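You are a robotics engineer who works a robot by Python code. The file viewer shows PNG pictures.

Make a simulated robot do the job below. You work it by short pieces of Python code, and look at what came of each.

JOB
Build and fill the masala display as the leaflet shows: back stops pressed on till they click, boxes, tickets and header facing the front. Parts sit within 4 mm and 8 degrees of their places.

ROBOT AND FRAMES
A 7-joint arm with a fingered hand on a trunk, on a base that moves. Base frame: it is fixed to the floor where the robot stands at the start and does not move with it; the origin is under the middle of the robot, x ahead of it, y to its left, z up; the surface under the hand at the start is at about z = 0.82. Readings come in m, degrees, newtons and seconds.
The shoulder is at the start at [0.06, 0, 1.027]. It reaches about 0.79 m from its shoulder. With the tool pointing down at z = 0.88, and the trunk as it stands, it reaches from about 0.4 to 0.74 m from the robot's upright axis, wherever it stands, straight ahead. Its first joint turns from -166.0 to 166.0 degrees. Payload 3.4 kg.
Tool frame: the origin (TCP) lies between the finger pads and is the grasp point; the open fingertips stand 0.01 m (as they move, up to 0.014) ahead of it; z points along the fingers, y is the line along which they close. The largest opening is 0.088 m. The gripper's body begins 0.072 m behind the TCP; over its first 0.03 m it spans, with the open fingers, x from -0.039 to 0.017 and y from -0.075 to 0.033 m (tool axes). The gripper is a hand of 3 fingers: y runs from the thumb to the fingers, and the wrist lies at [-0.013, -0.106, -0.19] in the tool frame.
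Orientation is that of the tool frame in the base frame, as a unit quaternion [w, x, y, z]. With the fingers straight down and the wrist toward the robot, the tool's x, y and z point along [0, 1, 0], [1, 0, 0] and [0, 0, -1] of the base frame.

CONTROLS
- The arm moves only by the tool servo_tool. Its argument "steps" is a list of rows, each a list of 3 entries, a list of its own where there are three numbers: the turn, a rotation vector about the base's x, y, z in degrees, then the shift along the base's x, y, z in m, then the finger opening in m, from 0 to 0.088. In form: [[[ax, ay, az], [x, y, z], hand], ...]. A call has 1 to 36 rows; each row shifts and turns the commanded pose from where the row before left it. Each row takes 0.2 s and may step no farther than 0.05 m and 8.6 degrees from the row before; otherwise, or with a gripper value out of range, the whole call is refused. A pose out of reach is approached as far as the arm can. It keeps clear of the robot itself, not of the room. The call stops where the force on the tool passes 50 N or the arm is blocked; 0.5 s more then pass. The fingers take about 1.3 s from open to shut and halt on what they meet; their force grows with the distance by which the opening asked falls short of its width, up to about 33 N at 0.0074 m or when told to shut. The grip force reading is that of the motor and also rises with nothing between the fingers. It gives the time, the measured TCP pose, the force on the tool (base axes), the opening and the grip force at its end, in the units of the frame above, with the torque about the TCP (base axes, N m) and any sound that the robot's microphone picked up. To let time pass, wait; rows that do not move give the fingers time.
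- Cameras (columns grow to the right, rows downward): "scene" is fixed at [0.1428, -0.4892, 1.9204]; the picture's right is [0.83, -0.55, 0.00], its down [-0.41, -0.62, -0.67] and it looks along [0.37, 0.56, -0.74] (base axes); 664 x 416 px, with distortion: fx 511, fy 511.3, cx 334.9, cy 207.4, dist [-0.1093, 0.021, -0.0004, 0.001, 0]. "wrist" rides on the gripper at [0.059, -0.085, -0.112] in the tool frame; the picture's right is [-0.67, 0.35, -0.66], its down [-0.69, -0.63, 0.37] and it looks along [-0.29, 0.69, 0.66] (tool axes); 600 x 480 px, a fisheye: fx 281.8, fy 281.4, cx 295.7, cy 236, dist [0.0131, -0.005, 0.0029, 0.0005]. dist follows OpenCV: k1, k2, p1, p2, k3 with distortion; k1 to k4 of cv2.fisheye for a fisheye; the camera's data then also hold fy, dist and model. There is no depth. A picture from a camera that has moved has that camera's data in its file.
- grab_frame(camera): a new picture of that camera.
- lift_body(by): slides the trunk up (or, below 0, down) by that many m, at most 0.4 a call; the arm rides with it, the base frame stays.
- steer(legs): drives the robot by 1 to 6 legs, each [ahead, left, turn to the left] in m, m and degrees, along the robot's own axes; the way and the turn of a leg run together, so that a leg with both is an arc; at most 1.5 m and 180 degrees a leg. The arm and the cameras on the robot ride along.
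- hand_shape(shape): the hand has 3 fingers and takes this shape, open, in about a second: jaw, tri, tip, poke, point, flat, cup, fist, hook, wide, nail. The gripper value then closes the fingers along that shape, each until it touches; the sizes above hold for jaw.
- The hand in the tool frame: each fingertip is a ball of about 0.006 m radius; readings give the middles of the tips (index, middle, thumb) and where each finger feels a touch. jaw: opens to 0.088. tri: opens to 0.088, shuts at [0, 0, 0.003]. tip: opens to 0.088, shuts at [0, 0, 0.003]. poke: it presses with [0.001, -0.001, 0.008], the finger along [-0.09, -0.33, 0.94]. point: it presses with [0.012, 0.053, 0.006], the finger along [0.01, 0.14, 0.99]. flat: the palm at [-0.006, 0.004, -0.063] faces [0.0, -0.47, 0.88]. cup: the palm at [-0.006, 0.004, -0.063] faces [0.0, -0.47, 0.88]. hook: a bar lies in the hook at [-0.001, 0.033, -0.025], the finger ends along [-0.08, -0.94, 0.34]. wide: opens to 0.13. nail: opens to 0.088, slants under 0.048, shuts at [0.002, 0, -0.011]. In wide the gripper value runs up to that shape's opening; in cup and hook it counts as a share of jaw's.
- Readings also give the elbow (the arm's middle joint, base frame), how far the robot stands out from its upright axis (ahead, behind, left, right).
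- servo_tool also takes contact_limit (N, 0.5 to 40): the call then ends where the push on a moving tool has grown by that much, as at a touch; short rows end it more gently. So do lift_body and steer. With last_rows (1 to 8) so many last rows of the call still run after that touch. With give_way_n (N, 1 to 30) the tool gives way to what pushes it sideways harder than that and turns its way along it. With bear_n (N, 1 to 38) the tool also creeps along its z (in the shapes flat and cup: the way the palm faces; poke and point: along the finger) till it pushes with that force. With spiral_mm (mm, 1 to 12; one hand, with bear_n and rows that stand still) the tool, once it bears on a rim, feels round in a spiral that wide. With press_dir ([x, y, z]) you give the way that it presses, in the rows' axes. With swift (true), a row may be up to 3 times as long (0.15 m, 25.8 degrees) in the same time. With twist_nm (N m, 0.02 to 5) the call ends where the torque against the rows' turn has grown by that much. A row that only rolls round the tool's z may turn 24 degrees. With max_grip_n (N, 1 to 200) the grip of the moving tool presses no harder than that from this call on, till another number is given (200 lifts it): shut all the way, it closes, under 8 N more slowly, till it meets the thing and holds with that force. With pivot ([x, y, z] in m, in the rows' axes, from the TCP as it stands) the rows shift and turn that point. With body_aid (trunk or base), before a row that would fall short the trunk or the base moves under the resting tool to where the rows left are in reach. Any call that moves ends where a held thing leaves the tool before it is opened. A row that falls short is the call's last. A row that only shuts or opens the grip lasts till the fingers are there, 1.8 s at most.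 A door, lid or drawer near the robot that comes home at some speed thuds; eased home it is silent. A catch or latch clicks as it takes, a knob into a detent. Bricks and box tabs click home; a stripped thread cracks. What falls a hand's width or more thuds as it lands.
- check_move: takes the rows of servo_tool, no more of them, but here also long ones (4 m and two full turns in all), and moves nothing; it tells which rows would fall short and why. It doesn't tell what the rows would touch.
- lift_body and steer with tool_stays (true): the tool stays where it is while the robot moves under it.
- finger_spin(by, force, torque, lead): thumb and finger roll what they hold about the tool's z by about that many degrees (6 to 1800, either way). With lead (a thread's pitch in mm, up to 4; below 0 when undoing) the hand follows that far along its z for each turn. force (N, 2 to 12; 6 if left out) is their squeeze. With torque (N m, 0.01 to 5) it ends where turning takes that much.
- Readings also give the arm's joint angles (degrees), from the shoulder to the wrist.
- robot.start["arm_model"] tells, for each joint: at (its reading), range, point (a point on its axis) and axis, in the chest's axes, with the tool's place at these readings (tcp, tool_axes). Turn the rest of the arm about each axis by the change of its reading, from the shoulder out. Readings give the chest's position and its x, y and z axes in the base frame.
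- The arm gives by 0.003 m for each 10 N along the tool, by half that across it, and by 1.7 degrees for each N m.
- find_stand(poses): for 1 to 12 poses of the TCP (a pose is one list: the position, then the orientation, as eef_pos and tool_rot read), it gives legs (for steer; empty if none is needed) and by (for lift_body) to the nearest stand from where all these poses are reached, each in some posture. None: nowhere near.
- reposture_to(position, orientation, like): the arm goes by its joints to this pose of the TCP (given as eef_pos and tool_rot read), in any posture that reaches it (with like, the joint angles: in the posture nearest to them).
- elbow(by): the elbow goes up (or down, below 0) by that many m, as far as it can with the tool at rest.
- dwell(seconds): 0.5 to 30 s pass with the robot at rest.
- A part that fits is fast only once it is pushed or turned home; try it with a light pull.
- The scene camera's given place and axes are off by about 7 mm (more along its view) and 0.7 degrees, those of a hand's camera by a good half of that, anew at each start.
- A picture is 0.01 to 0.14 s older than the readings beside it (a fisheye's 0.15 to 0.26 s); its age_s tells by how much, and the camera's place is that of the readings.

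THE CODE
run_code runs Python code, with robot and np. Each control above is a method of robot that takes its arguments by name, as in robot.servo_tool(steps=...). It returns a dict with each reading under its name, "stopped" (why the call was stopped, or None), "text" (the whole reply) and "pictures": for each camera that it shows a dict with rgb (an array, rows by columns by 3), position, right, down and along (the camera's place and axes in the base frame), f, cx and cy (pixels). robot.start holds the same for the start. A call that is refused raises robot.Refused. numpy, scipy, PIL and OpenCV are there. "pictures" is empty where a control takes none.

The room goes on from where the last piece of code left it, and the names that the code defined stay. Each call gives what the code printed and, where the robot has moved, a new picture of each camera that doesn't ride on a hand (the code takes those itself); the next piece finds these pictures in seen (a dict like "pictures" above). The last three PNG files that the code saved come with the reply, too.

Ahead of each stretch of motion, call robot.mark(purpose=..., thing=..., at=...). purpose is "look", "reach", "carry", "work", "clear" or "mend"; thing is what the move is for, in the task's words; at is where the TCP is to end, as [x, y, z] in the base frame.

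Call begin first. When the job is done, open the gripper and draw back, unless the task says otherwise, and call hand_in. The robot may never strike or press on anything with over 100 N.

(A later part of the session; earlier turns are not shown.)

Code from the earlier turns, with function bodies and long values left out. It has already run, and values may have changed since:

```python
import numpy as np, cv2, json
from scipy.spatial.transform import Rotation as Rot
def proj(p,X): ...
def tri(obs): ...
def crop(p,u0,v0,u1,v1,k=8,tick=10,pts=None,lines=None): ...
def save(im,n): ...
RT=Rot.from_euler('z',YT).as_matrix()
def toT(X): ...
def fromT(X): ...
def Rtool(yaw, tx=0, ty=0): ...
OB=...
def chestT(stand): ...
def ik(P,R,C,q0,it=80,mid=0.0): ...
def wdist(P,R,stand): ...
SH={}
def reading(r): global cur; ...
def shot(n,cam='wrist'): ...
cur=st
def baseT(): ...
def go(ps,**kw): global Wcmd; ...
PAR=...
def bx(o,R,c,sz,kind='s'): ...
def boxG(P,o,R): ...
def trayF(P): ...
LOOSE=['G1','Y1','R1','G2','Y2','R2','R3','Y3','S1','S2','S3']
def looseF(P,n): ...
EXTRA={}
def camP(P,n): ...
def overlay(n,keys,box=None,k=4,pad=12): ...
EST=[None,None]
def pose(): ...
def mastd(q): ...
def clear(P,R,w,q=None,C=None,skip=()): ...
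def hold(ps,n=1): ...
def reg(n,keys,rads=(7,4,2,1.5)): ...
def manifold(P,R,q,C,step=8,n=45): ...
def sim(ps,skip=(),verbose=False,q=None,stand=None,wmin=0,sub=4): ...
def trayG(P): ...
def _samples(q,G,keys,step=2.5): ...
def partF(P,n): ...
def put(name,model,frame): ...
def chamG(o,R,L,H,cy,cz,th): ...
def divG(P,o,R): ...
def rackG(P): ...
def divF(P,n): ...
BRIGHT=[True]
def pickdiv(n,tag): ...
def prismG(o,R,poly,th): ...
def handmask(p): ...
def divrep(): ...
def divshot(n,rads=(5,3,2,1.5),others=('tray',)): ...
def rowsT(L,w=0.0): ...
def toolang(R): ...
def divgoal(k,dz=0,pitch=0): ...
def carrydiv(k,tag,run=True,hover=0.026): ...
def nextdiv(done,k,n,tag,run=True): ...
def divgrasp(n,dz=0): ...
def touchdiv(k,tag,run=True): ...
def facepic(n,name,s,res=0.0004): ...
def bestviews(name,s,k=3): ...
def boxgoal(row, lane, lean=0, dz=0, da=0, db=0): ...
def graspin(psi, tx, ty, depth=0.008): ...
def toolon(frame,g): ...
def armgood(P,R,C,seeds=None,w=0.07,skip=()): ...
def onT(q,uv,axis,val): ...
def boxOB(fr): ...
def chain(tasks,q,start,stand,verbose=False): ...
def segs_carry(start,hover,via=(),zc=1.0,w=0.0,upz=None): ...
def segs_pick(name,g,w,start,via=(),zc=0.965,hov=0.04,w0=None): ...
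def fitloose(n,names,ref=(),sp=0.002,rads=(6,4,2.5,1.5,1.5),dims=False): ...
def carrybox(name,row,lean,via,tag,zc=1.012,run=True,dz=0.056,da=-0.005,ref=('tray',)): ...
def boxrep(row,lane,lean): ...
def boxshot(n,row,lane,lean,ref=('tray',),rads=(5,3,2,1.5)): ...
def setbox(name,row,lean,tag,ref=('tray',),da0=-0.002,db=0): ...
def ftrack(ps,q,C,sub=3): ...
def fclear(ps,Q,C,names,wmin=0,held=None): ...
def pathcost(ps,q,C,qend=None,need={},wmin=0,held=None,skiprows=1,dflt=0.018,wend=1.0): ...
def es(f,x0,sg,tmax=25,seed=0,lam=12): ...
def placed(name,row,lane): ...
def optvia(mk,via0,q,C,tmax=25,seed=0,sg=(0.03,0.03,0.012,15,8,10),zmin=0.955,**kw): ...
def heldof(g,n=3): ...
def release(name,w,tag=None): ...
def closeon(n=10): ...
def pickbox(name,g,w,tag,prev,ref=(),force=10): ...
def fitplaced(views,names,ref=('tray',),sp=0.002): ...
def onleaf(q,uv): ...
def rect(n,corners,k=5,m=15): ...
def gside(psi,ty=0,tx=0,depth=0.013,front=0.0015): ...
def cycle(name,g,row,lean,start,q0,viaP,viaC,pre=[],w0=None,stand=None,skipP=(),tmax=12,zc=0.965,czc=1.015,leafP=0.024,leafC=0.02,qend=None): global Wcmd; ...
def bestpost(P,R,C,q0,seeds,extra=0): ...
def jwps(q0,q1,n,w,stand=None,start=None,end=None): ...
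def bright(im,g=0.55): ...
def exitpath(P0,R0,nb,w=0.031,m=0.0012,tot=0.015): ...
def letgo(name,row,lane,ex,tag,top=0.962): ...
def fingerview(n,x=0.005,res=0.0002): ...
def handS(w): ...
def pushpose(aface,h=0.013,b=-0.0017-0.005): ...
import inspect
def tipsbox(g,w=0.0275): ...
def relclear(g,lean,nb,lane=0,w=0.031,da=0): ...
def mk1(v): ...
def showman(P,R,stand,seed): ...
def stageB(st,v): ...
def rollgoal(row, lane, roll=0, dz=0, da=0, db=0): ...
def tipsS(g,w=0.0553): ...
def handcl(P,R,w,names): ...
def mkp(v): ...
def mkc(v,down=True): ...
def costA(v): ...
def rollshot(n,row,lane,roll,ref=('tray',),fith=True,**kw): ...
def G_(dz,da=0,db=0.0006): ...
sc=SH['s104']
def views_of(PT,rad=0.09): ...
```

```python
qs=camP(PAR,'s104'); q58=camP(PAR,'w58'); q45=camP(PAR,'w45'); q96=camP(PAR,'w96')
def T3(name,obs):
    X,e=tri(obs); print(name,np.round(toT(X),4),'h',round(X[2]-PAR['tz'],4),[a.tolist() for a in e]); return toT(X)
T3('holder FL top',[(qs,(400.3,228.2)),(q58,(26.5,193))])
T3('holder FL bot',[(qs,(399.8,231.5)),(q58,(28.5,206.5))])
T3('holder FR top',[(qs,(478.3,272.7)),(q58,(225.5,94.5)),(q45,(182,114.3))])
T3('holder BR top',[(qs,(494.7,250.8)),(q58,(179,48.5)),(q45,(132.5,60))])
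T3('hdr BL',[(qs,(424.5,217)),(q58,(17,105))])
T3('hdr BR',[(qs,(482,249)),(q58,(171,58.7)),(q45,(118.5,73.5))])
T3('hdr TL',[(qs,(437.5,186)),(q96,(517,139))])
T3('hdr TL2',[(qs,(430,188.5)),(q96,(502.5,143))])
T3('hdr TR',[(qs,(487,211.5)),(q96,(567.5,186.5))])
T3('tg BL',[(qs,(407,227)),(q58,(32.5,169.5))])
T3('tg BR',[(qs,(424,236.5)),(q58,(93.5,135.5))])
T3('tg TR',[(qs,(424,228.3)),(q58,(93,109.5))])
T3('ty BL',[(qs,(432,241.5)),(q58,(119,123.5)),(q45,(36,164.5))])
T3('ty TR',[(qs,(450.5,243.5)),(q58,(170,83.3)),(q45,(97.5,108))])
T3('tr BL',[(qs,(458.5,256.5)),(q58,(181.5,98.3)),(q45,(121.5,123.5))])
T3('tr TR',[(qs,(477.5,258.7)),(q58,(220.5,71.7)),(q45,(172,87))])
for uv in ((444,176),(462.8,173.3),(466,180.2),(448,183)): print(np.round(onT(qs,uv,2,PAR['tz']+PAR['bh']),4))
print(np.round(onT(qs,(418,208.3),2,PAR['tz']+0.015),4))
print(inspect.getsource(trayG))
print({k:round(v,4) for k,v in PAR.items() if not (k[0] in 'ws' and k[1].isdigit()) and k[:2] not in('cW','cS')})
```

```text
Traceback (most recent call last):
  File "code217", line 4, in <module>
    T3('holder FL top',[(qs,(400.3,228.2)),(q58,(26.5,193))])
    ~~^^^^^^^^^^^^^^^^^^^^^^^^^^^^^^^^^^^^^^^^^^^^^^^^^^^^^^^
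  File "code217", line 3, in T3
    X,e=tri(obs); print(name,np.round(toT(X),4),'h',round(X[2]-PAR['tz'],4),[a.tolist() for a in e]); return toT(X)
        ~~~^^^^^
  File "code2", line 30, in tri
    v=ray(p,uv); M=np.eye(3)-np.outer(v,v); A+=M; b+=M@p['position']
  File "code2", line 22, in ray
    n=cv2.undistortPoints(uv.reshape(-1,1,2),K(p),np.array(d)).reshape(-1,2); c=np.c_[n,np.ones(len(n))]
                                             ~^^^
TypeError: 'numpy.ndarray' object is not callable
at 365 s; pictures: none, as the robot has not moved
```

```python
def K(p): return np.array([[p['f'],0,p['cx']],[0,p.get('fy',p['f']),p['cy']],[0,0,1.]])
T3('holder FL top',[(qs,(400.3,228.2)),(q58,(26.5,193))])
T3('holder FL bot',[(qs,(399.8,231.5)),(q58,(28.5,206.5))])
T3('holder FR top',[(qs,(478.3,272.7)),(q58,(225.5,94.5)),(q45,(182,114.3))])
T3('holder BR top',[(qs,(494.7,250.8)),(q58,(179,48.5)),(q45,(132.5,60))])
T3('hdr BL',[(qs,(424.5,217)),(q58,(17,105))])
T3('hdr BR',[(qs,(482,249)),(q58,(171,58.7)),(q45,(118.5,73.5))])
T3('hdr TL',[(qs,(437.5,186)),(q96,(517,139))])
T3('hdr TL2',[(qs,(430,188.5)),(q96,(502.5,143))])
T3('hdr TR',[(qs,(487,211.5)),(q96,(567.5,186.5))])
T3('tg BL',[(qs,(407,227)),(q58,(32.5,169.5))])
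T3('tg BR',[(qs,(424,236.5)),(q58,(93.5,135.5))])
T3('tg TR',[(qs,(424,228.3)),(q58,(93,109.5))])
T3('ty BL',[(qs,(432,241.5)),(q58,(119,123.5)),(q45,(36,164.5))])
T3('ty TR',[(qs,(450.5,243.5)),(q58,(170,83.3)),(q45,(97.5,108))])
T3('tr BL',[(qs,(458.5,256.5)),(q58,(181.5,98.3)),(q45,(121.5,123.5))])
T3('tr TR',[(qs,(477.5,258.7)),(q58,(220.5,71.7)),(q45,(172,87))])
for uv in ((444,176),(462.8,173.3),(466,180.2),(448,183)): print(np.round(onT(qs,uv,2,PAR['tz']+PAR['bh']),4))
print(np.round(onT(qs,(418,208.3),2,PAR['tz']+0.015),4))
print({k:round(float(v),4) for k,v in PAR.items() if not (k[0] in 'ws' and k[1].isdigit()) and k[:2] not in('cW','cS') and k[-1] not in 'uva' and 'p' not in k[1:3]})
```

```text
holder FL top [ 0.7756 -0.0941  0.8358] h 0.015 [[0.0, -0.0], [0.1, 0.2]]
holder FL bot [ 0.775  -0.0939  0.8212] h 0.0003 [[-0.1, 0.1], [-0.2, -0.7]]
holder FR top [ 0.7748 -0.3324  0.8386] h 0.0177 [[-0.3, 0.5], [0.4, -0.7], [-0.8, -0.7]]
holder BR top [ 0.8647 -0.3334  0.8375] h 0.0166 [[-0.1, 0.4], [0.7, -0.7], [-1.2, -0.0]]
hdr BL [ 0.8507 -0.1241  0.8349] h 0.014 [[-0.0, 0.1], [-0.1, -0.3]]
hdr BR [ 0.8482 -0.3041  0.8379] h 0.017 [[-0.2, 0.5], [0.4, -0.7], [-0.9, -0.5]]
hdr TL [ 0.854  -0.1414  0.9688] h 0.1479 [[-0.0, -0.1], [0.1, 0.2]]
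hdr TL2 [ 0.8516 -0.1234  0.9494] h 0.1286 [[-0.0, -0.1], [0.1, 0.2]]
hdr TR [ 0.8536 -0.2839  0.9706] h 0.1497 [[0.0, 0.2], [-0.1, -0.4]]
tg BL [ 0.7885 -0.1066  0.8371] h 0.0162 [[-0.2, 0.2], [-0.3, -1.0]]
tg BR [ 0.7886 -0.1608  0.8379] h 0.0171 [[-0.2, 0.3], [-0.4, -1.3]]
tg TR [ 0.791  -0.1551  0.8656] h 0.0448 [[-0.2, 0.4], [-0.5, -1.8]]
ty BL [ 0.7876 -0.1868  0.8381] h 0.0172 [[-0.1, 0.3], [0.5, -0.6], [-1.1, -0.3]]
ty TR [ 0.791  -0.2361  0.8648] h 0.0439 [[-0.3, 0.6], [0.4, -1.0], [-1.3, -1.0]]
tr BL [ 0.7884 -0.267   0.8383] h 0.0174 [[-0.2, 0.4], [0.3, -0.5], [-0.8, -0.5]]
tr TR [ 0.7907 -0.3148  0.8649] h 0.044 [[-0.5, 0.9], [0.4, -1.2], [-1.1, -1.3]]
[ 0.9561 -0.1115  0.9053]
[ 0.9986 -0.1475  0.9053]
[ 0.9804 -0.1678  0.9053]
[ 0.9396 -0.1341  0.9053]
[ 0.866  -0.0928  0.8359]
{'tz': 0.8209, 'bt': 0.0275, 'bw': 0.0553, 'bh': 0.0844, 'sw': 0.0469, 'stt': 0.0035, 'sh': 0.0693, 'fw': 0.0297, 'fd': 0.0199, 'fh': 0.0189, 'Td': 0.17, 'Tw': 0.2298, 'Trail': 0.0253, 'Th': 0.027, 'Tf': 0.0097, 'pitch': 0.0658, 'sth': 0.0215, 'stw': 0.0154, 'std': 0.0067, 'Hx': 0.0153, 'Hy': -0.0132, 'Hz': 0.0695, 'Trb': 0.0253, 'tkw': 0.0047, 'tkl': 0.055, 'hdw': 0.0044, 'hdl': 0.1802, 'nl': 0.0684, 'nw': 0.0047, 'p1x': 0.0342, 'p1y': -0.0655, 'p1z': 0.0114, 'p3x': 0.034, 'p3y': 0.0662, 'p3z': 0.0115, 'p2x': 0.0341, 'p2y': -0.0, 'p2z': 0.0114, 'dL': 0.1343, 'dH': 0.0494, 'dcy': 0.0149, 'dcz': 0.0157, 'dt': 0.0043, 'dz': 0.0036, 'd1x': 0.0002, 'd1y': -0.098, 'd1z': 0.0126, 'Tfl': 0.0114, 'd2x': -0.0, 'd2y': -0.0329, 'd2z': 0.0114, 'd3x': 0.0, 'd3y': 0.0329, 'd3z': 0.0114, 'd4x': 0.0, 'd4y': 0.0987, 'd4z': 0.0114}
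at 365 s; pictures: none, as the robot has not moved
```

```python
PAR.update(HOu=0.820,HOv=-0.2135,HOa=0.0,HOd=0.090,HOw=0.240,HOh=0.016,
  HDu=0.8525,HDv=-0.214,HDa=0.0,HDz=0.004,HDYa=0.0,hL=0.1795,hH=0.1445,hcy=0.019,hcz=0.019,ht=0.004,
  tL=0.054,tH=0.040,tcy=0.004,tcz=0.004,tt=0.004,G3u=0.9687,G3v=-0.140,G3a=np.radians(50))
for n,v in (('TG',-0.1337),('TY',-0.2138),('TR',-0.294)): PAR.update({n+'u':0.7905,n+'v':v,n+'a':0.0,n+'z':0.004,n+'Ya':0.0})
def plateF(P,n):
    o,R=looseF(P,n); return o,R@Rot.from_euler('y',P.get(n+'Ya',0)).as_matrix()
def hdG(P,o,R): return chamG(o,R,P['hL'],P['hH'],P['hcy'],P['hcz'],P['ht'])
def tkG(P,o,R): return chamG(o,R,P['tL'],P['tH'],P['tcy'],P['tcz'],P['tt'])
EXTRA['HO']=lambda P:[bx(*looseF(P,'HO'),(0,0,P['HOh']/2),(P['HOd'],P['HOw'],P['HOh']))]
EXTRA['HD']=lambda P:hdG(P,*plateF(P,'HD'))
for n in ('TG','TY','TR'): EXTRA[n]=(lambda P,n=n:tkG(P,*plateF(P,n)))
if 'G3' not in LOOSE: LOOSE.append('G3')
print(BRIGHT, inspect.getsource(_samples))
ks=['HO','HD','TG','TY','TR']
save(overlay('w58',ks,(0,0,260,230),4),'a.png'); save(overlay('s104',ks+['G3'],(390,165,505,285),9),'b.png')
print(np.round(onT(qs,(427,190.5),2,PAR['tz']),3))
```

```text
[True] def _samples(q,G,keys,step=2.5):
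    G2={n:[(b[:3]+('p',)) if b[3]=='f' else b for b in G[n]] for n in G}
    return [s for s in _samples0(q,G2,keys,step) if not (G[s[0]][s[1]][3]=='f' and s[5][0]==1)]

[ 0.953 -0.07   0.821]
at 365 s; pictures: a.png, b.png
```

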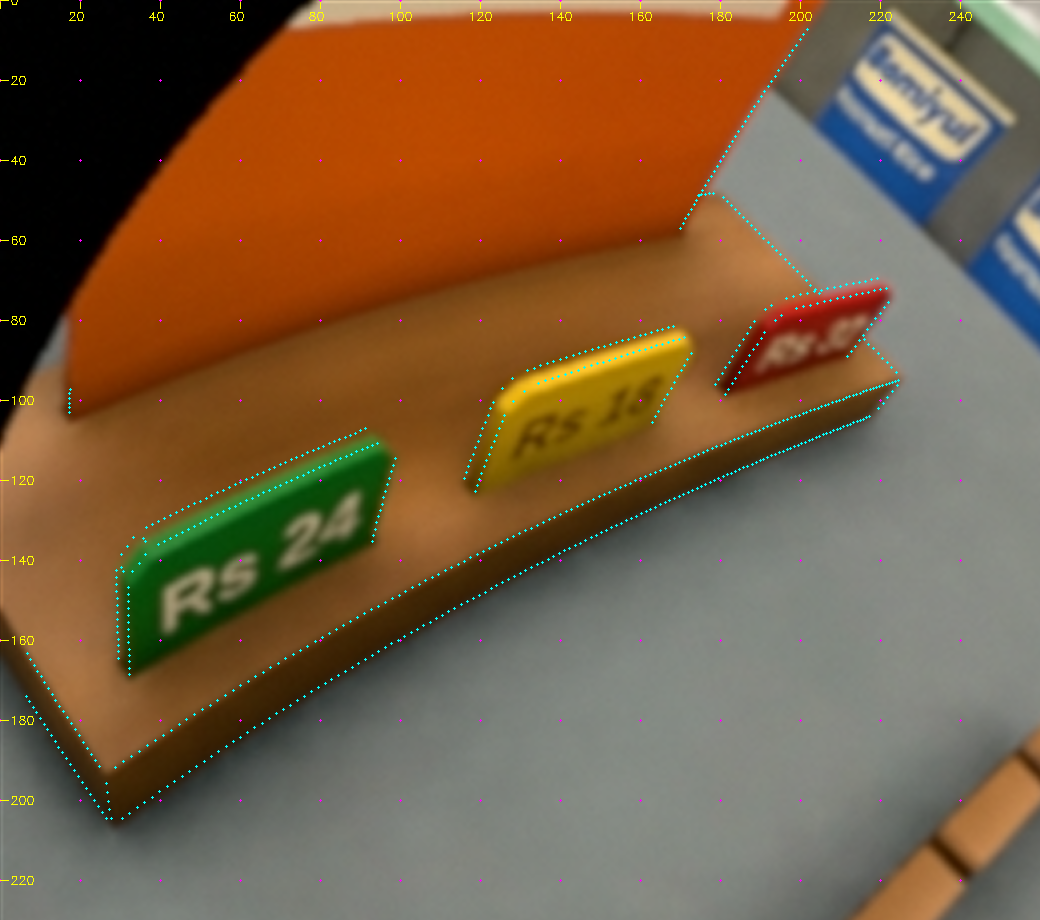

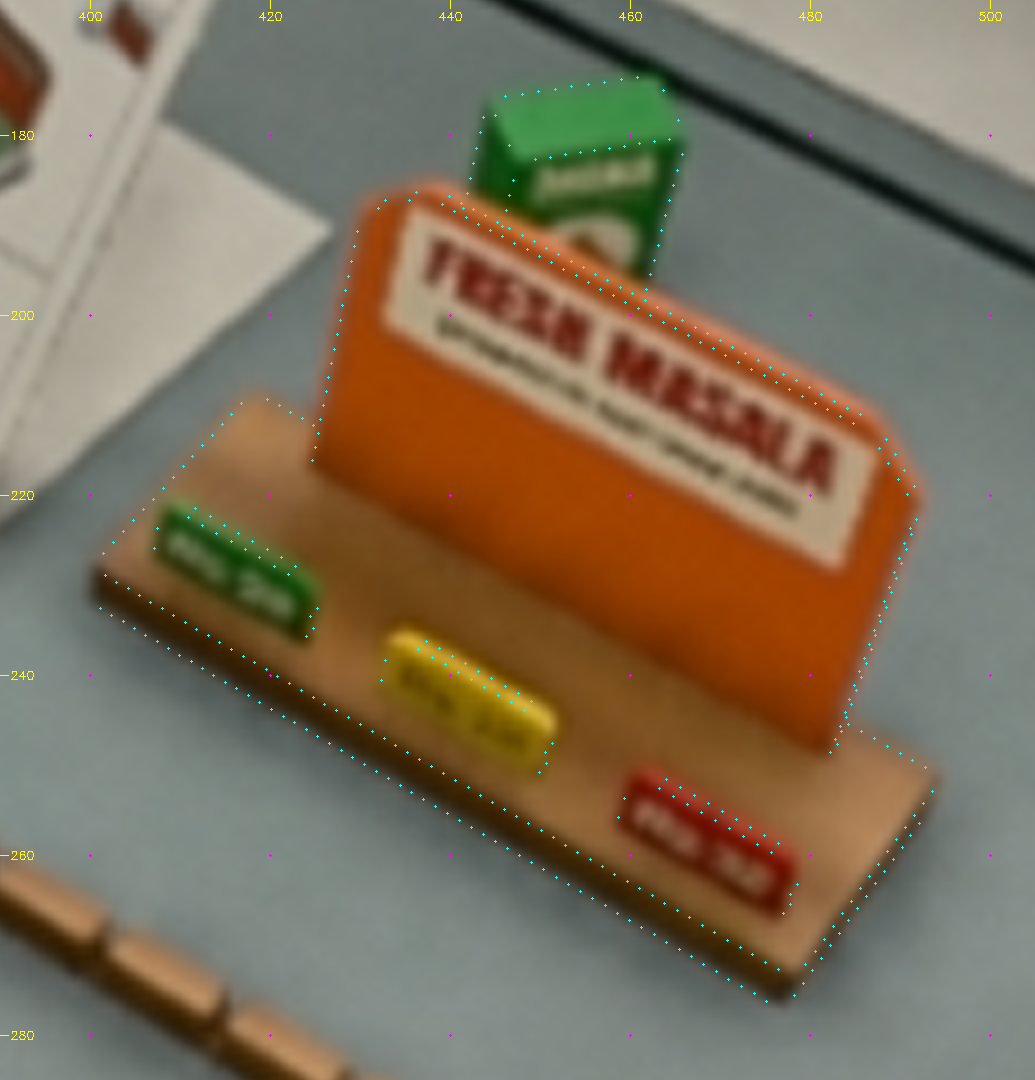

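```python
def cham0(o,R,L,H,cy,cz,th):
    return [g[:4] for g in chamG(o,R,L,H,cy,cz,th)]
def hdG(P,o,R): return cham0(o,R,P['hL'],P['hH'],P['hcy'],P['hcz'],P['ht'])
def tkG(P,o,R): return cham0(o,R,P['tL'],P['tH'],P['tcy'],P['tcz'],P['tt'])
def updOB():
    OB['HO']=EXTRA['HO'](PAR)[0][:3]
    if 'HD' in EXTRA: G=EXTRA['HD'](PAR); OB['HD']=G[0][:3]; OB['HD2']=G[1][:3]
    for n in ('TG','TY','TR'):
        if n in EXTRA: OB[n]=bx(*plateF(PAR,n),(0,0,PAR['tH']/2),(PAR['tt'],PAR['tL'],PAR['tH']))[:3]
PAR['HDz']=0.0055; updOB(); OB['G3']=boxOB(looseF(PAR,'G3'))
fR=rollgoal(2,0,0,db=0.0010); OB['R3p']=boxOB(fR)
svE=EXTRA.pop('H')
res=[]
for st in ((0.266,-0.10),(0.285,-0.10),(0.30,-0.10),(0.25,-0.10),(0.27,-0.07)):
    st=(st[0],st[1],0,1.111); C=chestT(st)
    for tx in (-6,-12):
        for ty in (15,22,28):
            g=gside(-90,ty,tx,0.0125,front=0.0); P,R=toolon(looseF(PAR,'G3'),g); q,e=ik(P,R,C,[5,65,0,55,60,-20,0])
            Pp,Rp_=toolon(rollgoal(2,-1,3.5),g)
            print(st[:2],tx,ty,'tips',tipsS(g),'wd',wdist(P,R,st),wdist(Pp,Rp_,st),np.round(q),clear(P,R,0.073,q,C,skip=('G3',))[:3],handcl(Pp,Rp_,0.0553,['R3p','G1p','R1p']) if st[0]==0.266 else '')
EXTRA['H']=svE
```

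```text
(0.266, -0.1) -6 15 tips [14.6 18.2  8.2] wd 0.54 0.268 [-20.  74. -53.  54.  59.  38.  18.] [(0.018, 'leaf'), (0.028, 'HD2'), (0.042, 'HD')] {'R3p': 3.5, 'G1p': 7.0, 'R1p': 12.5}
(0.266, -0.1) -6 22 tips [13.6 18.9  8.1] wd 0.527 0.253 [-15.  67. -40.  61.  60.  29.   9.] [(0.015, 'leaf'), (0.016, 'HD2'), (0.032, 'HD')] {'R3p': 3.5, 'G1p': 7.5, 'R1p': 13.0}
(0.266, -0.1) -6 28 tips [12.8 19.4  8.1] wd 0.517 0.241 [ -6.  62. -24.  66.  57.  21.   2.] [(0.006, 'HD2'), (0.016, 'leaf'), (0.021, 'HD')] {'R3p': 3.5, 'G1p': 7.9, 'R1p': 13.4}
(0.266, -0.1) -12 15 tips [18.  21.6  4.9] wd 0.556 0.252 [-13.  76. -49.  43.  55.  46.  21.] [(0.027, 'leaf'), (0.038, 'HD2'), (0.052, 'HD')] {'R3p': 4.3, 'G1p': 6.8, 'R1p': 13.7}
(0.266, -0.1) -12 22 tips [16.9 22.2  4.9] wd 0.543 0.235 [-10.  70. -38.  52.  56.  38.  12.] [(0.024, 'leaf'), (0.026, 'HD2'), (0.04, 'HD')] {'R3p': 4.3, 'G1p': 6.5, 'R1p': 14.5}
(0.266, -0.1) -12 28 tips [15.9 22.5  5. ] wd 0.533 0.222 [ -4.  65. -24.  58.  54.  31.   5.] [(0.015, 'HD2'), (0.026, 'leaf'), (0.03, 'HD')] {'R3p': 4.3, 'G1p': 6.3, 'R1p': 15.1}
(0.285, -0.1) -6 15 tips [14.6 18.2  8.2] wd 0.521 0.255 [-23.  69. -50.  64.  60.  34.  13.] [(0.018, 'leaf'), (0.028, 'HD2'), (0.042, 'HD')] 
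(0.285, -0.1) -6 22 tips [13.6 18.9  8.1] wd 0.508 0.24 [-16.  62. -36.  70.  60.  25.   4.] [(0.015, 'leaf'), (0.016, 'HD2'), (0.032, 'HD')] 
(0.285, -0.1) -6 28 tips [12.8 19.4  8.1] wd 0.499 0.229 [ -2.  56. -15.  74.  53.  15.  -1.] [(0.006, 'HD2'), (0.016, 'leaf'), (0.021, 'HD')] 
(0.285, -0.1) -12 15 tips [18.  21.6  4.9] wd 0.537 0.238 [-16.  70. -46.  56.  55.  42.  15.] [(0.027, 'leaf'), (0.038, 'HD2'), (0.052, 'HD')] 
(0.285, -0.1) -12 22 tips [16.9 22.2  4.9] wd 0.524 0.221 [-11.  64. -34.  62.  56.  34.   7.] [(0.024, 'leaf'), (0.026, 'HD2'), (0.04, 'HD')] 
(0.285, -0.1) -12 28 tips [15.9 22.5  5. ] wd 0.515 0.21 [ -2.  59. -18.  67.  52.  26.   1.] [(0.015, 'HD2'), (0.026, 'leaf'), (0.03, 'HD')] 
(0.3, -0.1) -6 15 tips [14.6 18.2  8.2] wd 0.506 0.244 [-24.  65. -48.  71.  60.  31.   9.] [(0.018, 'leaf'), (0.028, 'HD2'), (0.042, 'HD')] 
(0.3, -0.1) -6 22 tips [13.6 18.9  8.1] wd 0.493 0.23 [-15.  57. -32.  76.  59.  21.   1.] [(0.015, 'leaf'), (0.016, 'HD2'), (0.032, 'HD')] 
(0.3, -0.1) -6 28 tips [12.8 19.4  8.1] wd 0.484 0.221 [ 2. 52. -9. 79. 49. 11. -1.] [(0.006, 'HD2'), (0.016, 'leaf'), (0.021, 'HD')] 
(0.3, -0.1) -12 15 tips [18.  21.6  4.9] wd 0.522 0.227 [-18.  66. -45.  63.  55.  39.  12.] [(0.027, 'leaf'), (0.038, 'HD2'), (0.052, 'HD')] 
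(0.3, -0.1) -12 22 tips [16.9 22.2  4.9] wd 0.509 0.211 [-11.  60. -31.  69.  55.  30.   4.] [(0.024, 'leaf'), (0.026, 'HD2'), (0.04, 'HD')] 
(0.3, -0.1) -12 28 tips [15.9 22.5  5. ] wd 0.5 0.2 [  1.  55. -13.  73.  50.  22.  -0.] [(0.015, 'HD2'), (0.026, 'leaf'), (0.03, 'HD')] 
(0.25, -0.1) -6 15 tips [14.6 18.2  8.2] wd 0.556 0.28 [-16.  79. -55.  44.  58.  42.  23.] [(0.018, 'leaf'), (0.028, 'HD2'), (0.042, 'HD')] 
(0.25, -0.1) -6 22 tips [13.6 18.9  8.1] wd 0.543 0.264 [-14.  72. -43.  52.  60.  33.  14.] [(0.015, 'leaf'), (0.016, 'HD2'), (0.032, 'HD')] 
(0.25, -0.1) -6 28 tips [12.8 19.4  8.1] wd 0.533 0.252 [ -8.  67. -30.  58.  59.  25.   6.] [(0.006, 'HD2'), (0.016, 'leaf'), (0.021, 'HD')] 
(0.25, -0.1) -12 15 tips [18.  21.6  4.9] wd 0.572 0.265 [ -6.  83. -52.  26.  54.  52.  28.] [(0.027, 'leaf'), (0.038, 'HD2'), (0.052, 'HD')] 
(0.25, -0.1) -12 22 tips [16.9 22.2  4.9] wd 0.559 0.247 [ -8.  76. -41.  41.  56.  42.  18.] [(0.024, 'leaf'), (0.026, 'HD2'), (0.04, 'HD')] 
(0.25, -0.1) -12 28 tips [15.9 22.5  5. ] wd 0.549 0.234 [ -4.  71. -30.  48.  56.  35.  10.] [(0.015, 'HD2'), (0.026, 'leaf'), (0.03, 'HD')] 
(0.27, -0.07) -6 15 tips [14.6 18.2  8.2] wd 0.539 0.246 [-15.  72. -49.  55.  58.  37.  14.] [(0.018, 'leaf'), (0.028, 'HD2'), (0.042, 'HD')] 
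(0.27, -0.07) -6 22 tips [13.6 18.9  8.1] wd 0.527 0.229 [-10.  66. -36.  61.  58.  29.   5.] [(0.015, 'leaf'), (0.016, 'HD2'), (0.032, 'HD')] 
(0.27, -0.07) -6 28 tips [12.8 19.4  8.1] wd 0.518 0.217 [  0.  61. -18.  65.  53.  20.  -0.] [(0.006, 'HD2'), (0.016, 'leaf'), (0.021, 'HD')] 
(0.27, -0.07) -12 15 tips [18.  21.6  4.9] wd 0.555 0.231 [ -9.  75. -46.  44.  54.  46.  17.] [(0.027, 'leaf'), (0.038, 'HD2'), (0.052, 'HD')] 
(0.27, -0.07) -12 22 tips [16.9 22.2  4.9] wd 0.544 0.213 [ -6.  69. -35.  52.  55.  38.   9.] [(0.024, 'leaf'), (0.026, 'HD2'), (0.04, 'HD')] 
(0.27, -0.07) -12 28 tips [15.9 22.5  5. ] wd 0.535 0.199 [  2.  65. -20.  57.  51.  31.   3.] [(0.015, 'HD2'), (0.026, 'leaf'), (0.03, 'HD')]
at 365 s; pictures: none, as the robot has not moved
```

```python
print(cur['stands out'],[ (n,SH[n]['r']['stands out']) for n in ('w58','w67','w84','w97')])
OB.pop('R3p'); put('R3p',boxG,fR)
P0,R0=pose()
robot.mark(purpose='clear',thing='red box (front row)',at=[float(x) for x in P0+[0,0,0.06]])
ps=[(P0+fromT([0,-0.0007,0]),R0,0.055),(P0+fromT([0,-0.0014,0]),R0,0.0585),(P0+fromT([0,-0.0014,0]),R0,0.0585),(P0+fromT([0,-0.0014,0]),R0,0.0585)]
go(ps); print(cur['fingertips'],cur.get('touch'),cur['grasp_force'])
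shot('w108')
save(crop(SH['w108'],170,180,400,400,5,10),'a.png')
```

```text
[0.279, 0.265, 0.274, 0.397] [('w58', [0.412, 0.271, 0.267, 0.424]), ('w67', [0.721, 0.271, 0.319, 0.274]), ('w84', [0.38, 0.271, 0.347, 0.274]), ('w97', [0.709, 0.271, 0.267, 0.274])]
t 366.2 stop None T [0.583  0.0685 0.9065] F [-1.0, 0.1, 0.2] M [-0.01, 0.01, 0.0] w 0.0581 g 0.1 q [114.7, 57.4, 58.7, 111.7, -9.8, 76.2, -144.3]
    mean force: [-0.17, 0.37, 0.06] | joints allow a turn about the tool's z of: [70.0, -90.0]
   off aim mm [-0.3 -1.3 -0.7] deg [-0.16 -0.04 -0.05]
[[0.0056, 0.0361, 0.0027], [-0.008, 0.0364, 0.0044], [0.0001, -0.0363, 0.0018]] None 0.1
at 366 s; pictures: scene, a.png
```

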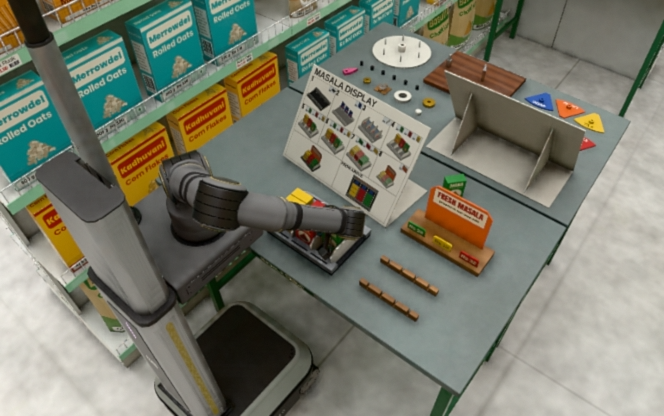

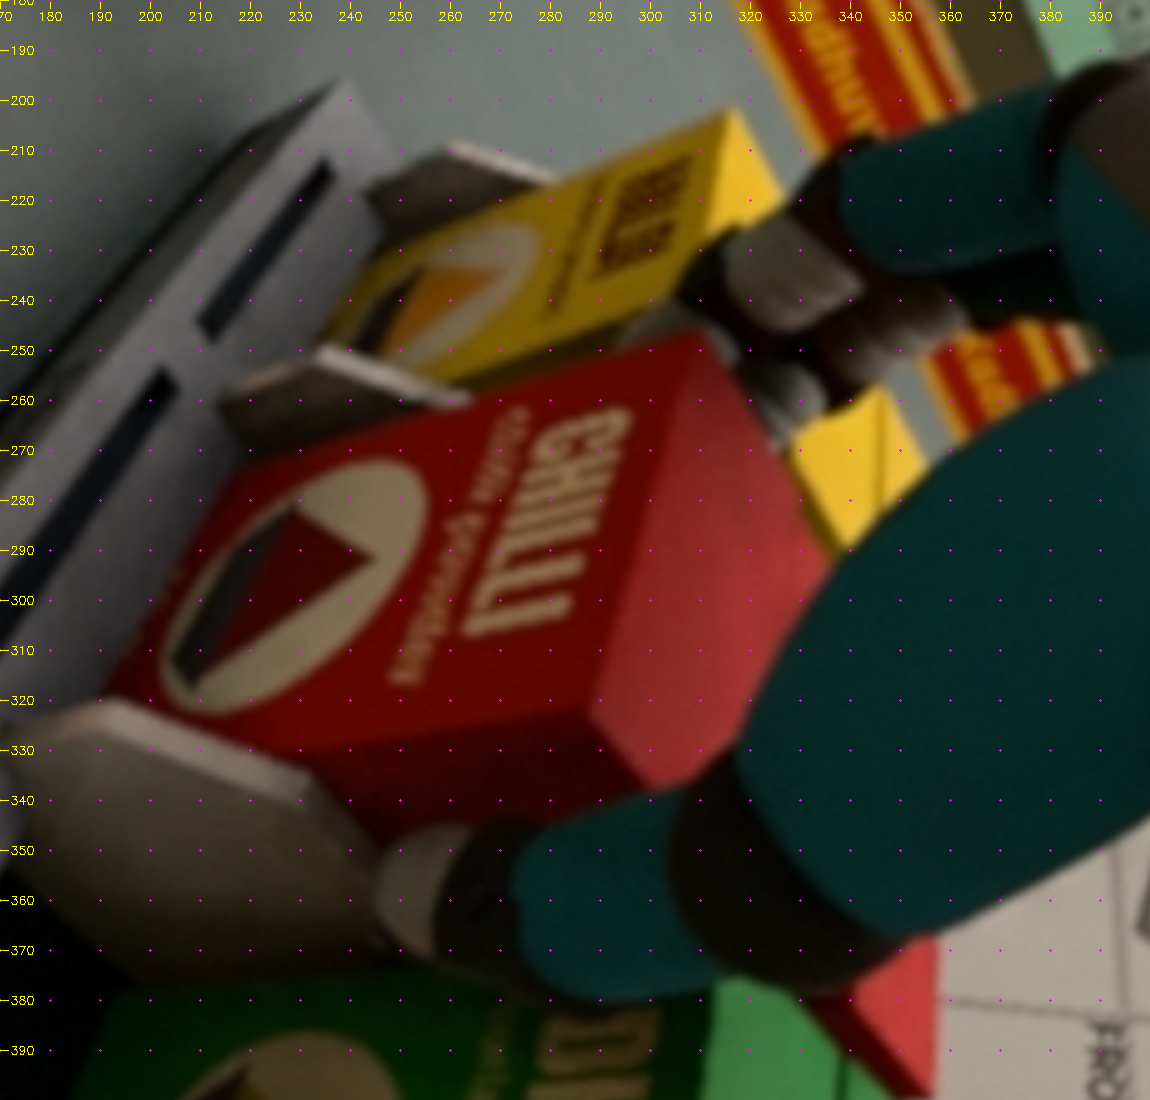

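```python
P0,R0=pose()
ps=[(P0+fromT([0,dv,dz]),R0,w) for dv,dz,w in ((0.0006,0.003,0.0585),(0.0014,0.006,0.0585),(0.0022,0.009,0.0585),(0.0022,0.013,0.062),(0.002,0.020,0.066),(0.001,0.034,0.070),(0,0.052,0.0733),(0,0.064,0.0733))]
sim(ps)
go(hold(ps,2)); shot('w109'); reg('w109',['tray','Y3p','G1p'])
fitplaced(['w109'],['R3p'],ref=('tray',),sp=0.002)
save(overlay('w109',['R3p','Y3p','G1p','tray'],(60,180,380,480),3),'a.png')
```

```text
sim rows 8 err 0.0001 q [ 120.   50.   67.  113.   -4.   83. -142.] mast 0.114 lim j7 28 dq 2 min|q6| 76 min|q2| 50 clear [(-0.007, 'R3p'), (0.004, 'Y3p'), (0.008, 'G1p'), (0.008, 'R1p')]
t 368.3 stop None T [0.5835 0.0687 0.9714] F [0.6, -0.3, 0.1] M [0.01, 0.01, 0.03] w 0.0731 g 0.0 q [120.0, 49.3, 66.8, 112.6, -3.4, 82.9, -142.4]
    mean force: [-0.29, 0.28, 0.38] | joints allow a turn about the tool's z of: [100.0, -90.0]
   off aim mm [0.5 0.2 0.9] deg [-0.03  0.    0.09]
[('w109', 615, 0.19)]
w109_0=-0.01  w109_1=-0.01  w109_2=-0.03  w109_3=-0.55  w109_4=1.27  w109_5=-1.18
[('w109', 482, 0.15)]
R3px=-43.70(0.08)  R3py=1.00(0.16)  R3pZa=3.67(0.26)
at 368 s; pictures: scene, a.png
```

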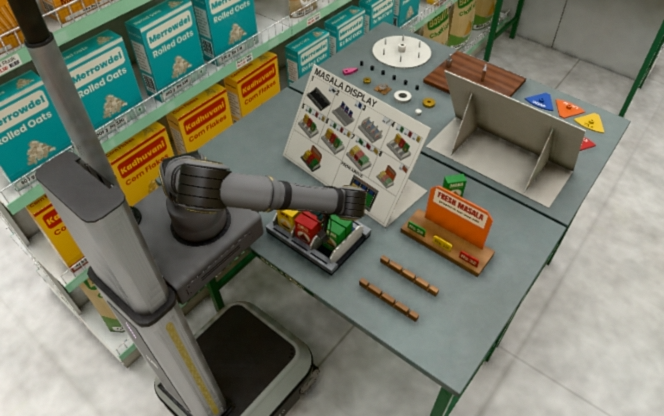

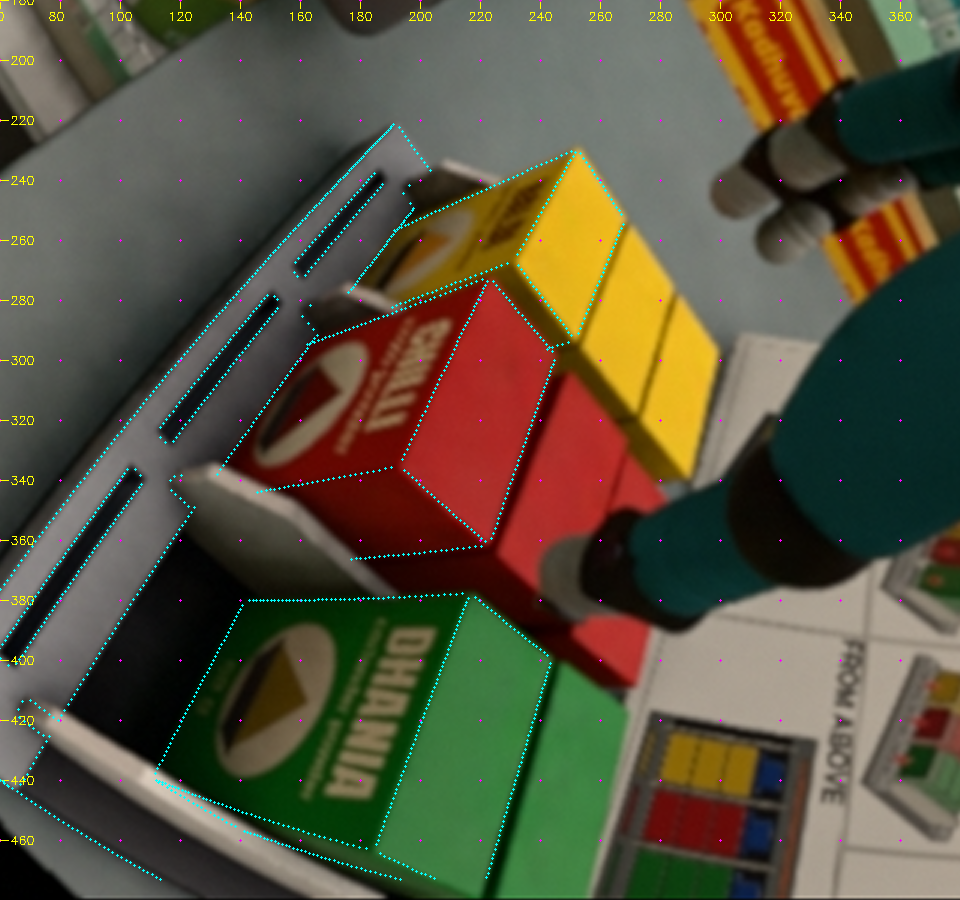

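```python
def gtk(ty=-6,tx=0,depth=0.008,psi=90,x0=0.0):
    Rt=RT.T@Rtool(psi,tx,ty); return np.array([0,0,PAR['tH']-depth])-Rt@np.array([x0,0,0.0025]),Rt
def slotF(lane,dz=0,da=0,db=0):
    o,R=trayF(PAR); return o+R@np.array([-0.0759+da,lane*PAR['pitch']+db,0.015+dz]),R
def hslotF(dz=0,da=0,db=0):
    o,R=trayF(PAR); return o+R@np.array([0.076+da,db,0.015+dz]),R
def ghd(ty=0,tx=0,depth=0.014,y=0):
    Rt=RT.T@Rtool(0,tx,ty); return np.array([0,y,PAR['hH']-depth])-Rt@np.array([-0.002,-0.0005,0.0025]),Rt
for st in ((0.243,-0.135),(0.25,-0.125),(0.25,-0.14),(0.262,-0.11),(0.22,-0.15)):
    st=(*st,0,1.111); out=[]
    for tx,ty in ((-7,15),(-6,20)):
        g=gside(-90,ty,tx,0.012,front=0); out.append(('G3',tx,ty,wdist(*toolon(looseF(PAR,'G3'),g),st),wdist(*toolon(rollgoal(2,-1,3.5),g),st)))
    g=gtk(-5,0)
    for n,l in (('TG',-1),('TR',0),('TY',1)): out.append((n,wdist(*toolon(plateF(PAR,n),g),st),wdist(*toolon(slotF(l,0.02),g),st)))
    g=ghd(); out.append(('HD',wdist(*toolon(plateF(PAR,'HD'),g),st),wdist(*toolon(hslotF(),g),st)))
    print(st[:2],out)
save(crop(SH['s104'],400,340,520,416,9,10),'a.png'); save(crop(SH['s104'],130,280,340,416,5,10),'b.png')
```

```text
(0.243, -0.135) [('G3', -7, 15, 0.564, 0.306), ('G3', -6, 20, 0.552, 0.298), ('TG', 0.499, 0.254), ('TR', 0.555, 0.272), ('TY', 0.522, 0.304), ('HD', 0.455, 0.363)]
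(0.25, -0.125) [('G3', -7, 15, 0.557, 0.294), ('G3', -6, 20, 0.545, 0.286), ('TG', 0.495, 0.245), ('TR', 0.554, 0.262), ('TY', 0.519, 0.293), ('HD', 0.451, 0.352)]
(0.25, -0.14) [('G3', -7, 15, 0.557, 0.305), ('G3', -6, 20, 0.545, 0.297), ('TG', 0.492, 0.248), ('TR', 0.547, 0.268), ('TY', 0.514, 0.301), ('HD', 0.448, 0.361)]
(0.262, -0.11) [('G3', -7, 15, 0.546, 0.275), ('G3', -6, 20, 0.534, 0.267), ('TG', 0.487, 0.232), ('TR', 0.551, 0.245), ('TY', 0.514, 0.274), ('HD', 0.443, 0.334)]
(0.22, -0.15) [('G3', -7, 15, 0.587, 0.333), ('G3', -6, 20, 0.575, 0.325), ('TG', 0.519, 0.279), ('TR', 0.569, 0.299), ('TY', 0.539, 0.331), ('HD', 0.475, 0.391)]
at 368 s; pictures: a.png, b.png
```

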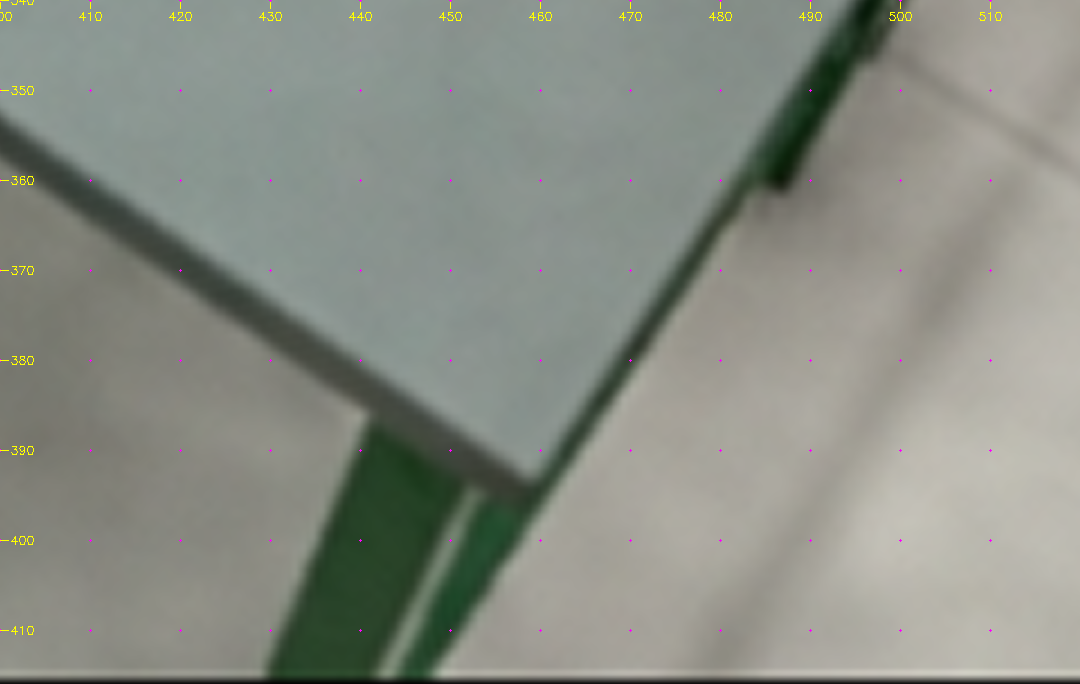

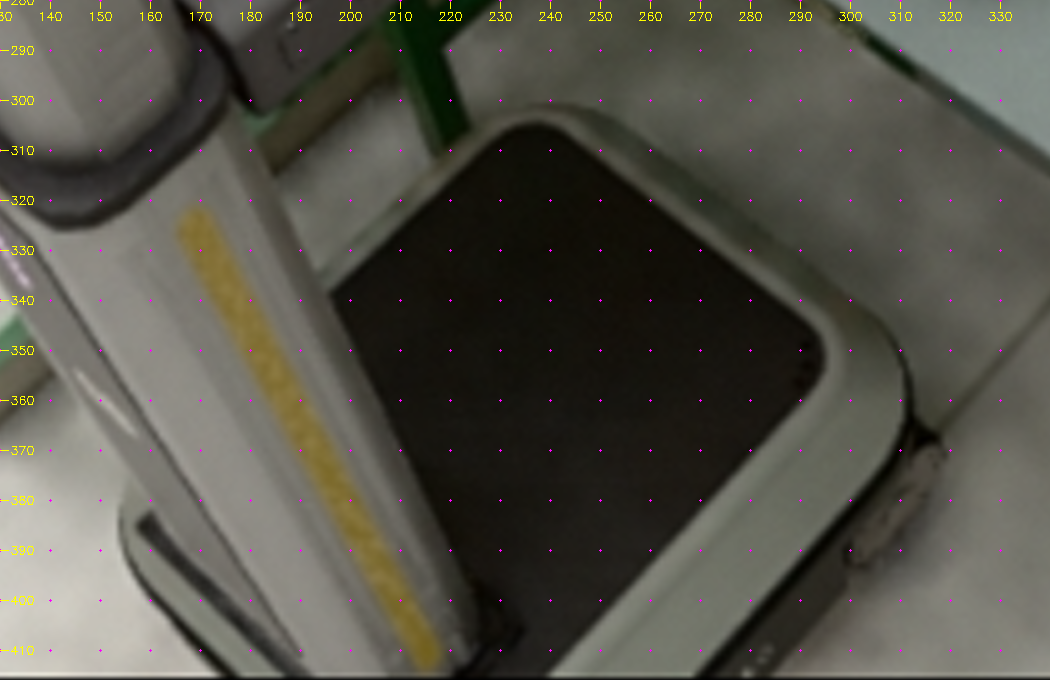

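```python
for nm,uvs in (('FL',[(441,386),(429.5,415)]),('FR',[(453,394),(442.5,415)]),('BR',[(458,398),(448,415)])):
    for uv in uvs:
        print(nm,[np.round(onT(qs,uv,0,u),3).tolist() for u in (0.485,0.50,0.515,0.53,0.545)])
print('corner',np.round(onT(qs,(459,393),2,PAR['tz']),4))
bT=np.array([0.3418,0.2584])
for nm,uv,zs in (('wheel front',(317,368),(0.05,0.1)),('wheel back',(301,393),(0.05,0.1)),('body corner',(309,350),(0.12,0.18,0.24)),('body side',(309,372),(0.12,0.18,0.24)),('body front',(280,322),(0.12,0.18,0.24))):
    print(nm,[np.round(onT(qs,uv,2,z)[:2]-bT,3).tolist() for z in zs])
```

```text
FL [[0.485, -0.409, 0.79], [0.5, -0.406, 0.756], [0.515, -0.403, 0.722], [0.53, -0.4, 0.687], [0.545, -0.397, 0.653]]
FL [[0.485, -0.41, 0.597], [0.5, -0.407, 0.557], [0.515, -0.405, 0.517], [0.53, -0.402, 0.477], [0.545, -0.399, 0.437]]
FR [[0.485, -0.441, 0.791], [0.5, -0.439, 0.757], [0.515, -0.437, 0.723], [0.53, -0.435, 0.689], [0.545, -0.433, 0.655]]
FR [[0.485, -0.44, 0.65], [0.5, -0.438, 0.611], [0.515, -0.436, 0.573], [0.53, -0.434, 0.534], [0.545, -0.432, 0.496]]
BR [[0.485, -0.454, 0.789], [0.5, -0.453, 0.755], [0.515, -0.451, 0.72], [0.53, -0.449, 0.686], [0.545, -0.448, 0.652]]
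BR [[0.485, -0.451, 0.671], [0.5, -0.45, 0.633], [0.515, -0.448, 0.595], [0.53, -0.446, 0.557], [0.545, -0.445, 0.519]]
corner [ 0.482  -0.4516  0.8209]
wheel front [[0.233, -0.192], [0.218, -0.207]]
wheel back [[0.12, -0.209], [0.107, -0.224]]
body corner [[0.248, -0.143], [0.228, -0.164], [0.208, -0.185]]
body side [[0.181, -0.2], [0.163, -0.219], [0.145, -0.238]]
body front [[0.266, 0.023], [0.246, -0.003], [0.225, -0.03]]
at 368 s; pictures: none, as the robot has not moved
```

```python
gG=gside(-90,19,-6,0.0115,front=0.0); PgG,RgG=toolon(looseF(PAR,'G3'),gG); print(tipsS(gG))
b=baseT(); S2=(0.245,-0.124,0,b[3])
robot.mark(purpose='reach',thing='green box (front row)',at=[float(x) for x in PgG])
r=reading(robot.steer(legs=[[float(S2[0]-b[0]),float(S2[1]-b[1]),float(-b[2])]]))
S2=baseT(); C2=chestT(S2); print(np.round(S2,4),cur['stands out'])
```

```text
[13.1 17.6  7.1]
t 370.9 stop None T [ 0.4849 -0.3181  0.9703] F [-0.5, -0.3, 2.0] M [-0.02, 0.04, -0.01] w 0.0731 g 0.2 q [119.9, 49.4, 66.8, 112.6, -3.4, 82.9, -142.4]
[ 0.2428 -0.1301  0.15    1.1098] [0.278, 0.264, 0.275, 0.399]
at 371 s; pictures: scene
```

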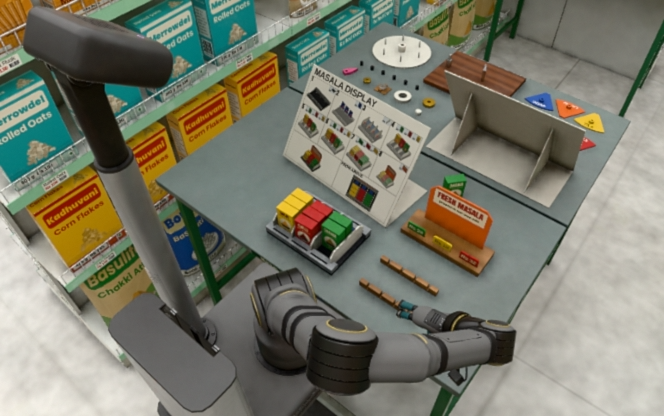

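```python
EST[0]=None; p=shot('w110'); save(cv2.resize(p['rgb'],None,fx=2,fy=2,interpolation=cv2.INTER_CUBIC),'a.png')
def showman(P,R,stand,seed,skip=('G3',),w=0.073):
    C=chestT(stand); q,e=ik(P,R,C,seed); print('err',round(e,4),'wd',wdist(P,R,stand))
    for m in manifold(P,R,q,C,step=16,n=30): print('   ',np.round(m),mastd(m),clear(P,R,w,m,C,skip=skip)[:2])
showman(PgG,RgG,S2,[-15,67,-40,61,60,29,9])
showman(*toolon(rollgoal(2,-1,3.5),gG),S2,[-60,40,-40,130,40,30,40],skip=('R3p','G1p','R1p'),w=0.056)
```

```text
err 0.0 wd 0.554
    [  18.  112.  137.   45. -154.   70.   58.] 0.114 [(0.016, 'leaf'), (0.022, 'HD2')]
    [  21.  108.  126.   45. -145.   68.   62.] 0.114 [(0.016, 'leaf'), (0.022, 'HD2')]
    [  24.  104.  115.   45. -135.   65.   65.] 0.114 [(0.016, 'leaf'), (0.022, 'HD2')]
    [  25.   99.  104.   45. -126.   62.   68.] 0.114 [(0.016, 'leaf'), (0.022, 'HD2')]
    [  26.   95.   93.   45. -116.   59.   70.] 0.114 [(0.016, 'leaf'), (0.022, 'HD2')]
    [  26.   90.   82.   45. -106.   55.   72.] 0.114 [(0.016, 'leaf'), (0.022, 'HD2')]
    [ 25.  85.  72.  45. -96.  51.  73.] 0.114 [(0.016, 'leaf'), (0.022, 'HD2')]
    [ 23.  81.  61.  45. -85.  47.  73.] 0.114 [(0.016, 'leaf'), (0.022, 'HD2')]
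    [ 20.  77.  51.  45. -74.  43.  72.] 0.114 [(0.016, 'leaf'), (0.022, 'HD2')]
    [ 17.  74.  41.  45. -64.  40.  70.] 0.114 [(0.016, 'leaf'), (0.022, 'HD2')]
    [ 14.  72.  31.  45. -52.  37.  67.] 0.114 [(0.016, 'leaf'), (0.022, 'HD2')]
    [ 10.  70.  22.  45. -41.  35.  64.] 0.114 [(0.016, 'leaf'), (0.022, 'HD2')]
    [  7.  69.  13.  45. -29.  33.  59.] 0.114 [(0.016, 'leaf'), (0.022, 'HD2')]
    [  3.  68.   4.  45. -17.  32.  54.] 0.114 [(0.016, 'leaf'), (0.022, 'HD2')]
    [-0. 69. -4. 45. -5. 31. 49.] 0.114 [(0.016, 'leaf'), (0.022, 'HD2')]
    [ -4.  69. -13.  45.   7.  31.  44.] 0.114 [(0.016, 'leaf'), (0.022, 'HD2')]
    [ -7.  70. -21.  45.  19.  32.  39.] 0.114 [(0.016, 'leaf'), (0.022, 'HD2')]
    [-11.  71. -30.  45.  31.  33.  34.] 0.114 [(0.016, 'leaf'), (0.022, 'HD2')]
    [-14.  74. -39.  45.  42.  35.  29.] 0.114 [(0.016, 'leaf'), (0.022, 'HD2')]
    [-17.  76. -48.  45.  54.  38.  26.] 0.114 [(0.016, 'leaf'), (0.022, 'HD2')]
    [-19.  79. -58.  45.  65.  40.  23.] 0.114 [(0.016, 'leaf'), (0.022, 'HD2')]
    [-21.  83. -68.  45.  77.  44.  21.] 0.114 [(0.016, 'leaf'), (0.022, 'HD2')]
    [-22.  88. -78.  45.  87.  48.  20.] 0.114 [(0.016, 'leaf'), (0.022, 'HD2')]
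    [-23.  92. -88.  45.  98.  52.  21.] 0.114 [(0.016, 'leaf'), (0.022, 'HD2')]
    [-23.  97. -99.  45. 108.  56.  22.] 0.114 [(0.016, 'leaf'), (0.022, 'HD2')]
    [ -22.  102. -109.   45.  118.   59.   24.] 0.114 [(0.016, 'leaf'), (0.022, 'HD2')]
    [ -20.  106. -120.   45.  127.   63.   26.] 0.114 [(0.016, 'leaf'), (0.022, 'HD2')]
    [ -17.  110. -132.   45.  137.   66.   29.] 0.114 [(0.016, 'leaf'), (0.022, 'HD2')]
    [ -13.  113. -143.   45.  146.   68.   32.] 0.114 [(0.016, 'leaf'), (0.022, 'HD2')]
err 0.0001 wd 0.296
    [-70.  19. -25. 132. -35.  45. 169.] 0.1 [(0.025, 'd1'), (0.035, 'G2p')]
    [-79.  21. -36. 132. -30.  43. 165.] 0.088 [(0.025, 'd1'), (0.035, 'G2p')]
    [-88.  24. -45. 132. -24.  41. 160.] 0.073 [(0.025, 'd1'), (0.035, 'G2p')]
    [-96.  28. -54. 132. -16.  40. 153.] 0.056 [(0.025, 'd1'), (0.035, 'G2p')]
    [-102.   32.  -60.  132.   -7.   39.  146.] 0.039 [(0.025, 'd1'), (0.035, 'G2p')]
    [-107.   38.  -66.  132.    3.   38.  137.] 0.024 [(0.025, 'd1'), (0.035, 'G2p')]
    [-111.   44.  -70.  132.   14.   39.  128.] 0.012 [(0.025, 'd1'), (0.035, 'G2p')]
    [-113.   50.  -74.  132.   24.   41.  120.] 0.001 [(0.025, 'd1'), (0.035, 'G2p')]
    [-116.   57.  -77.  132.   35.   44.  111.] -0.009 [(0.025, 'd1'), (0.035, 'G2p')]
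    [-118.   66.  -80.  132.   44.   49.  104.] -0.017 [(0.025, 'd1'), (0.035, 'G2p')]
    [-119.   74.  -83.  132.   53.   55.   97.] -0.022 [(0.025, 'd1'), (0.035, 'G2p')]
    [-120.   84.  -86.  132.   62.   62.   92.] -0.025 [(0.025, 'd1'), (0.035, 'G2p')]
    [-120.   95.  -89.  132.   69.   70.   88.] -0.026 [(0.025, 'd1'), (0.035, 'G2p')]
    [-120.  105.  -92.  132.   76.   79.   85.] -0.026 [(0.025, 'd1'), (0.035, 'G2p')]
    [-120.  116.  -95.  132.   82.   88.   83.] -0.023 [(0.025, 'd1'), (0.035, 'G2p')]
at 371 s; pictures: a.png
```

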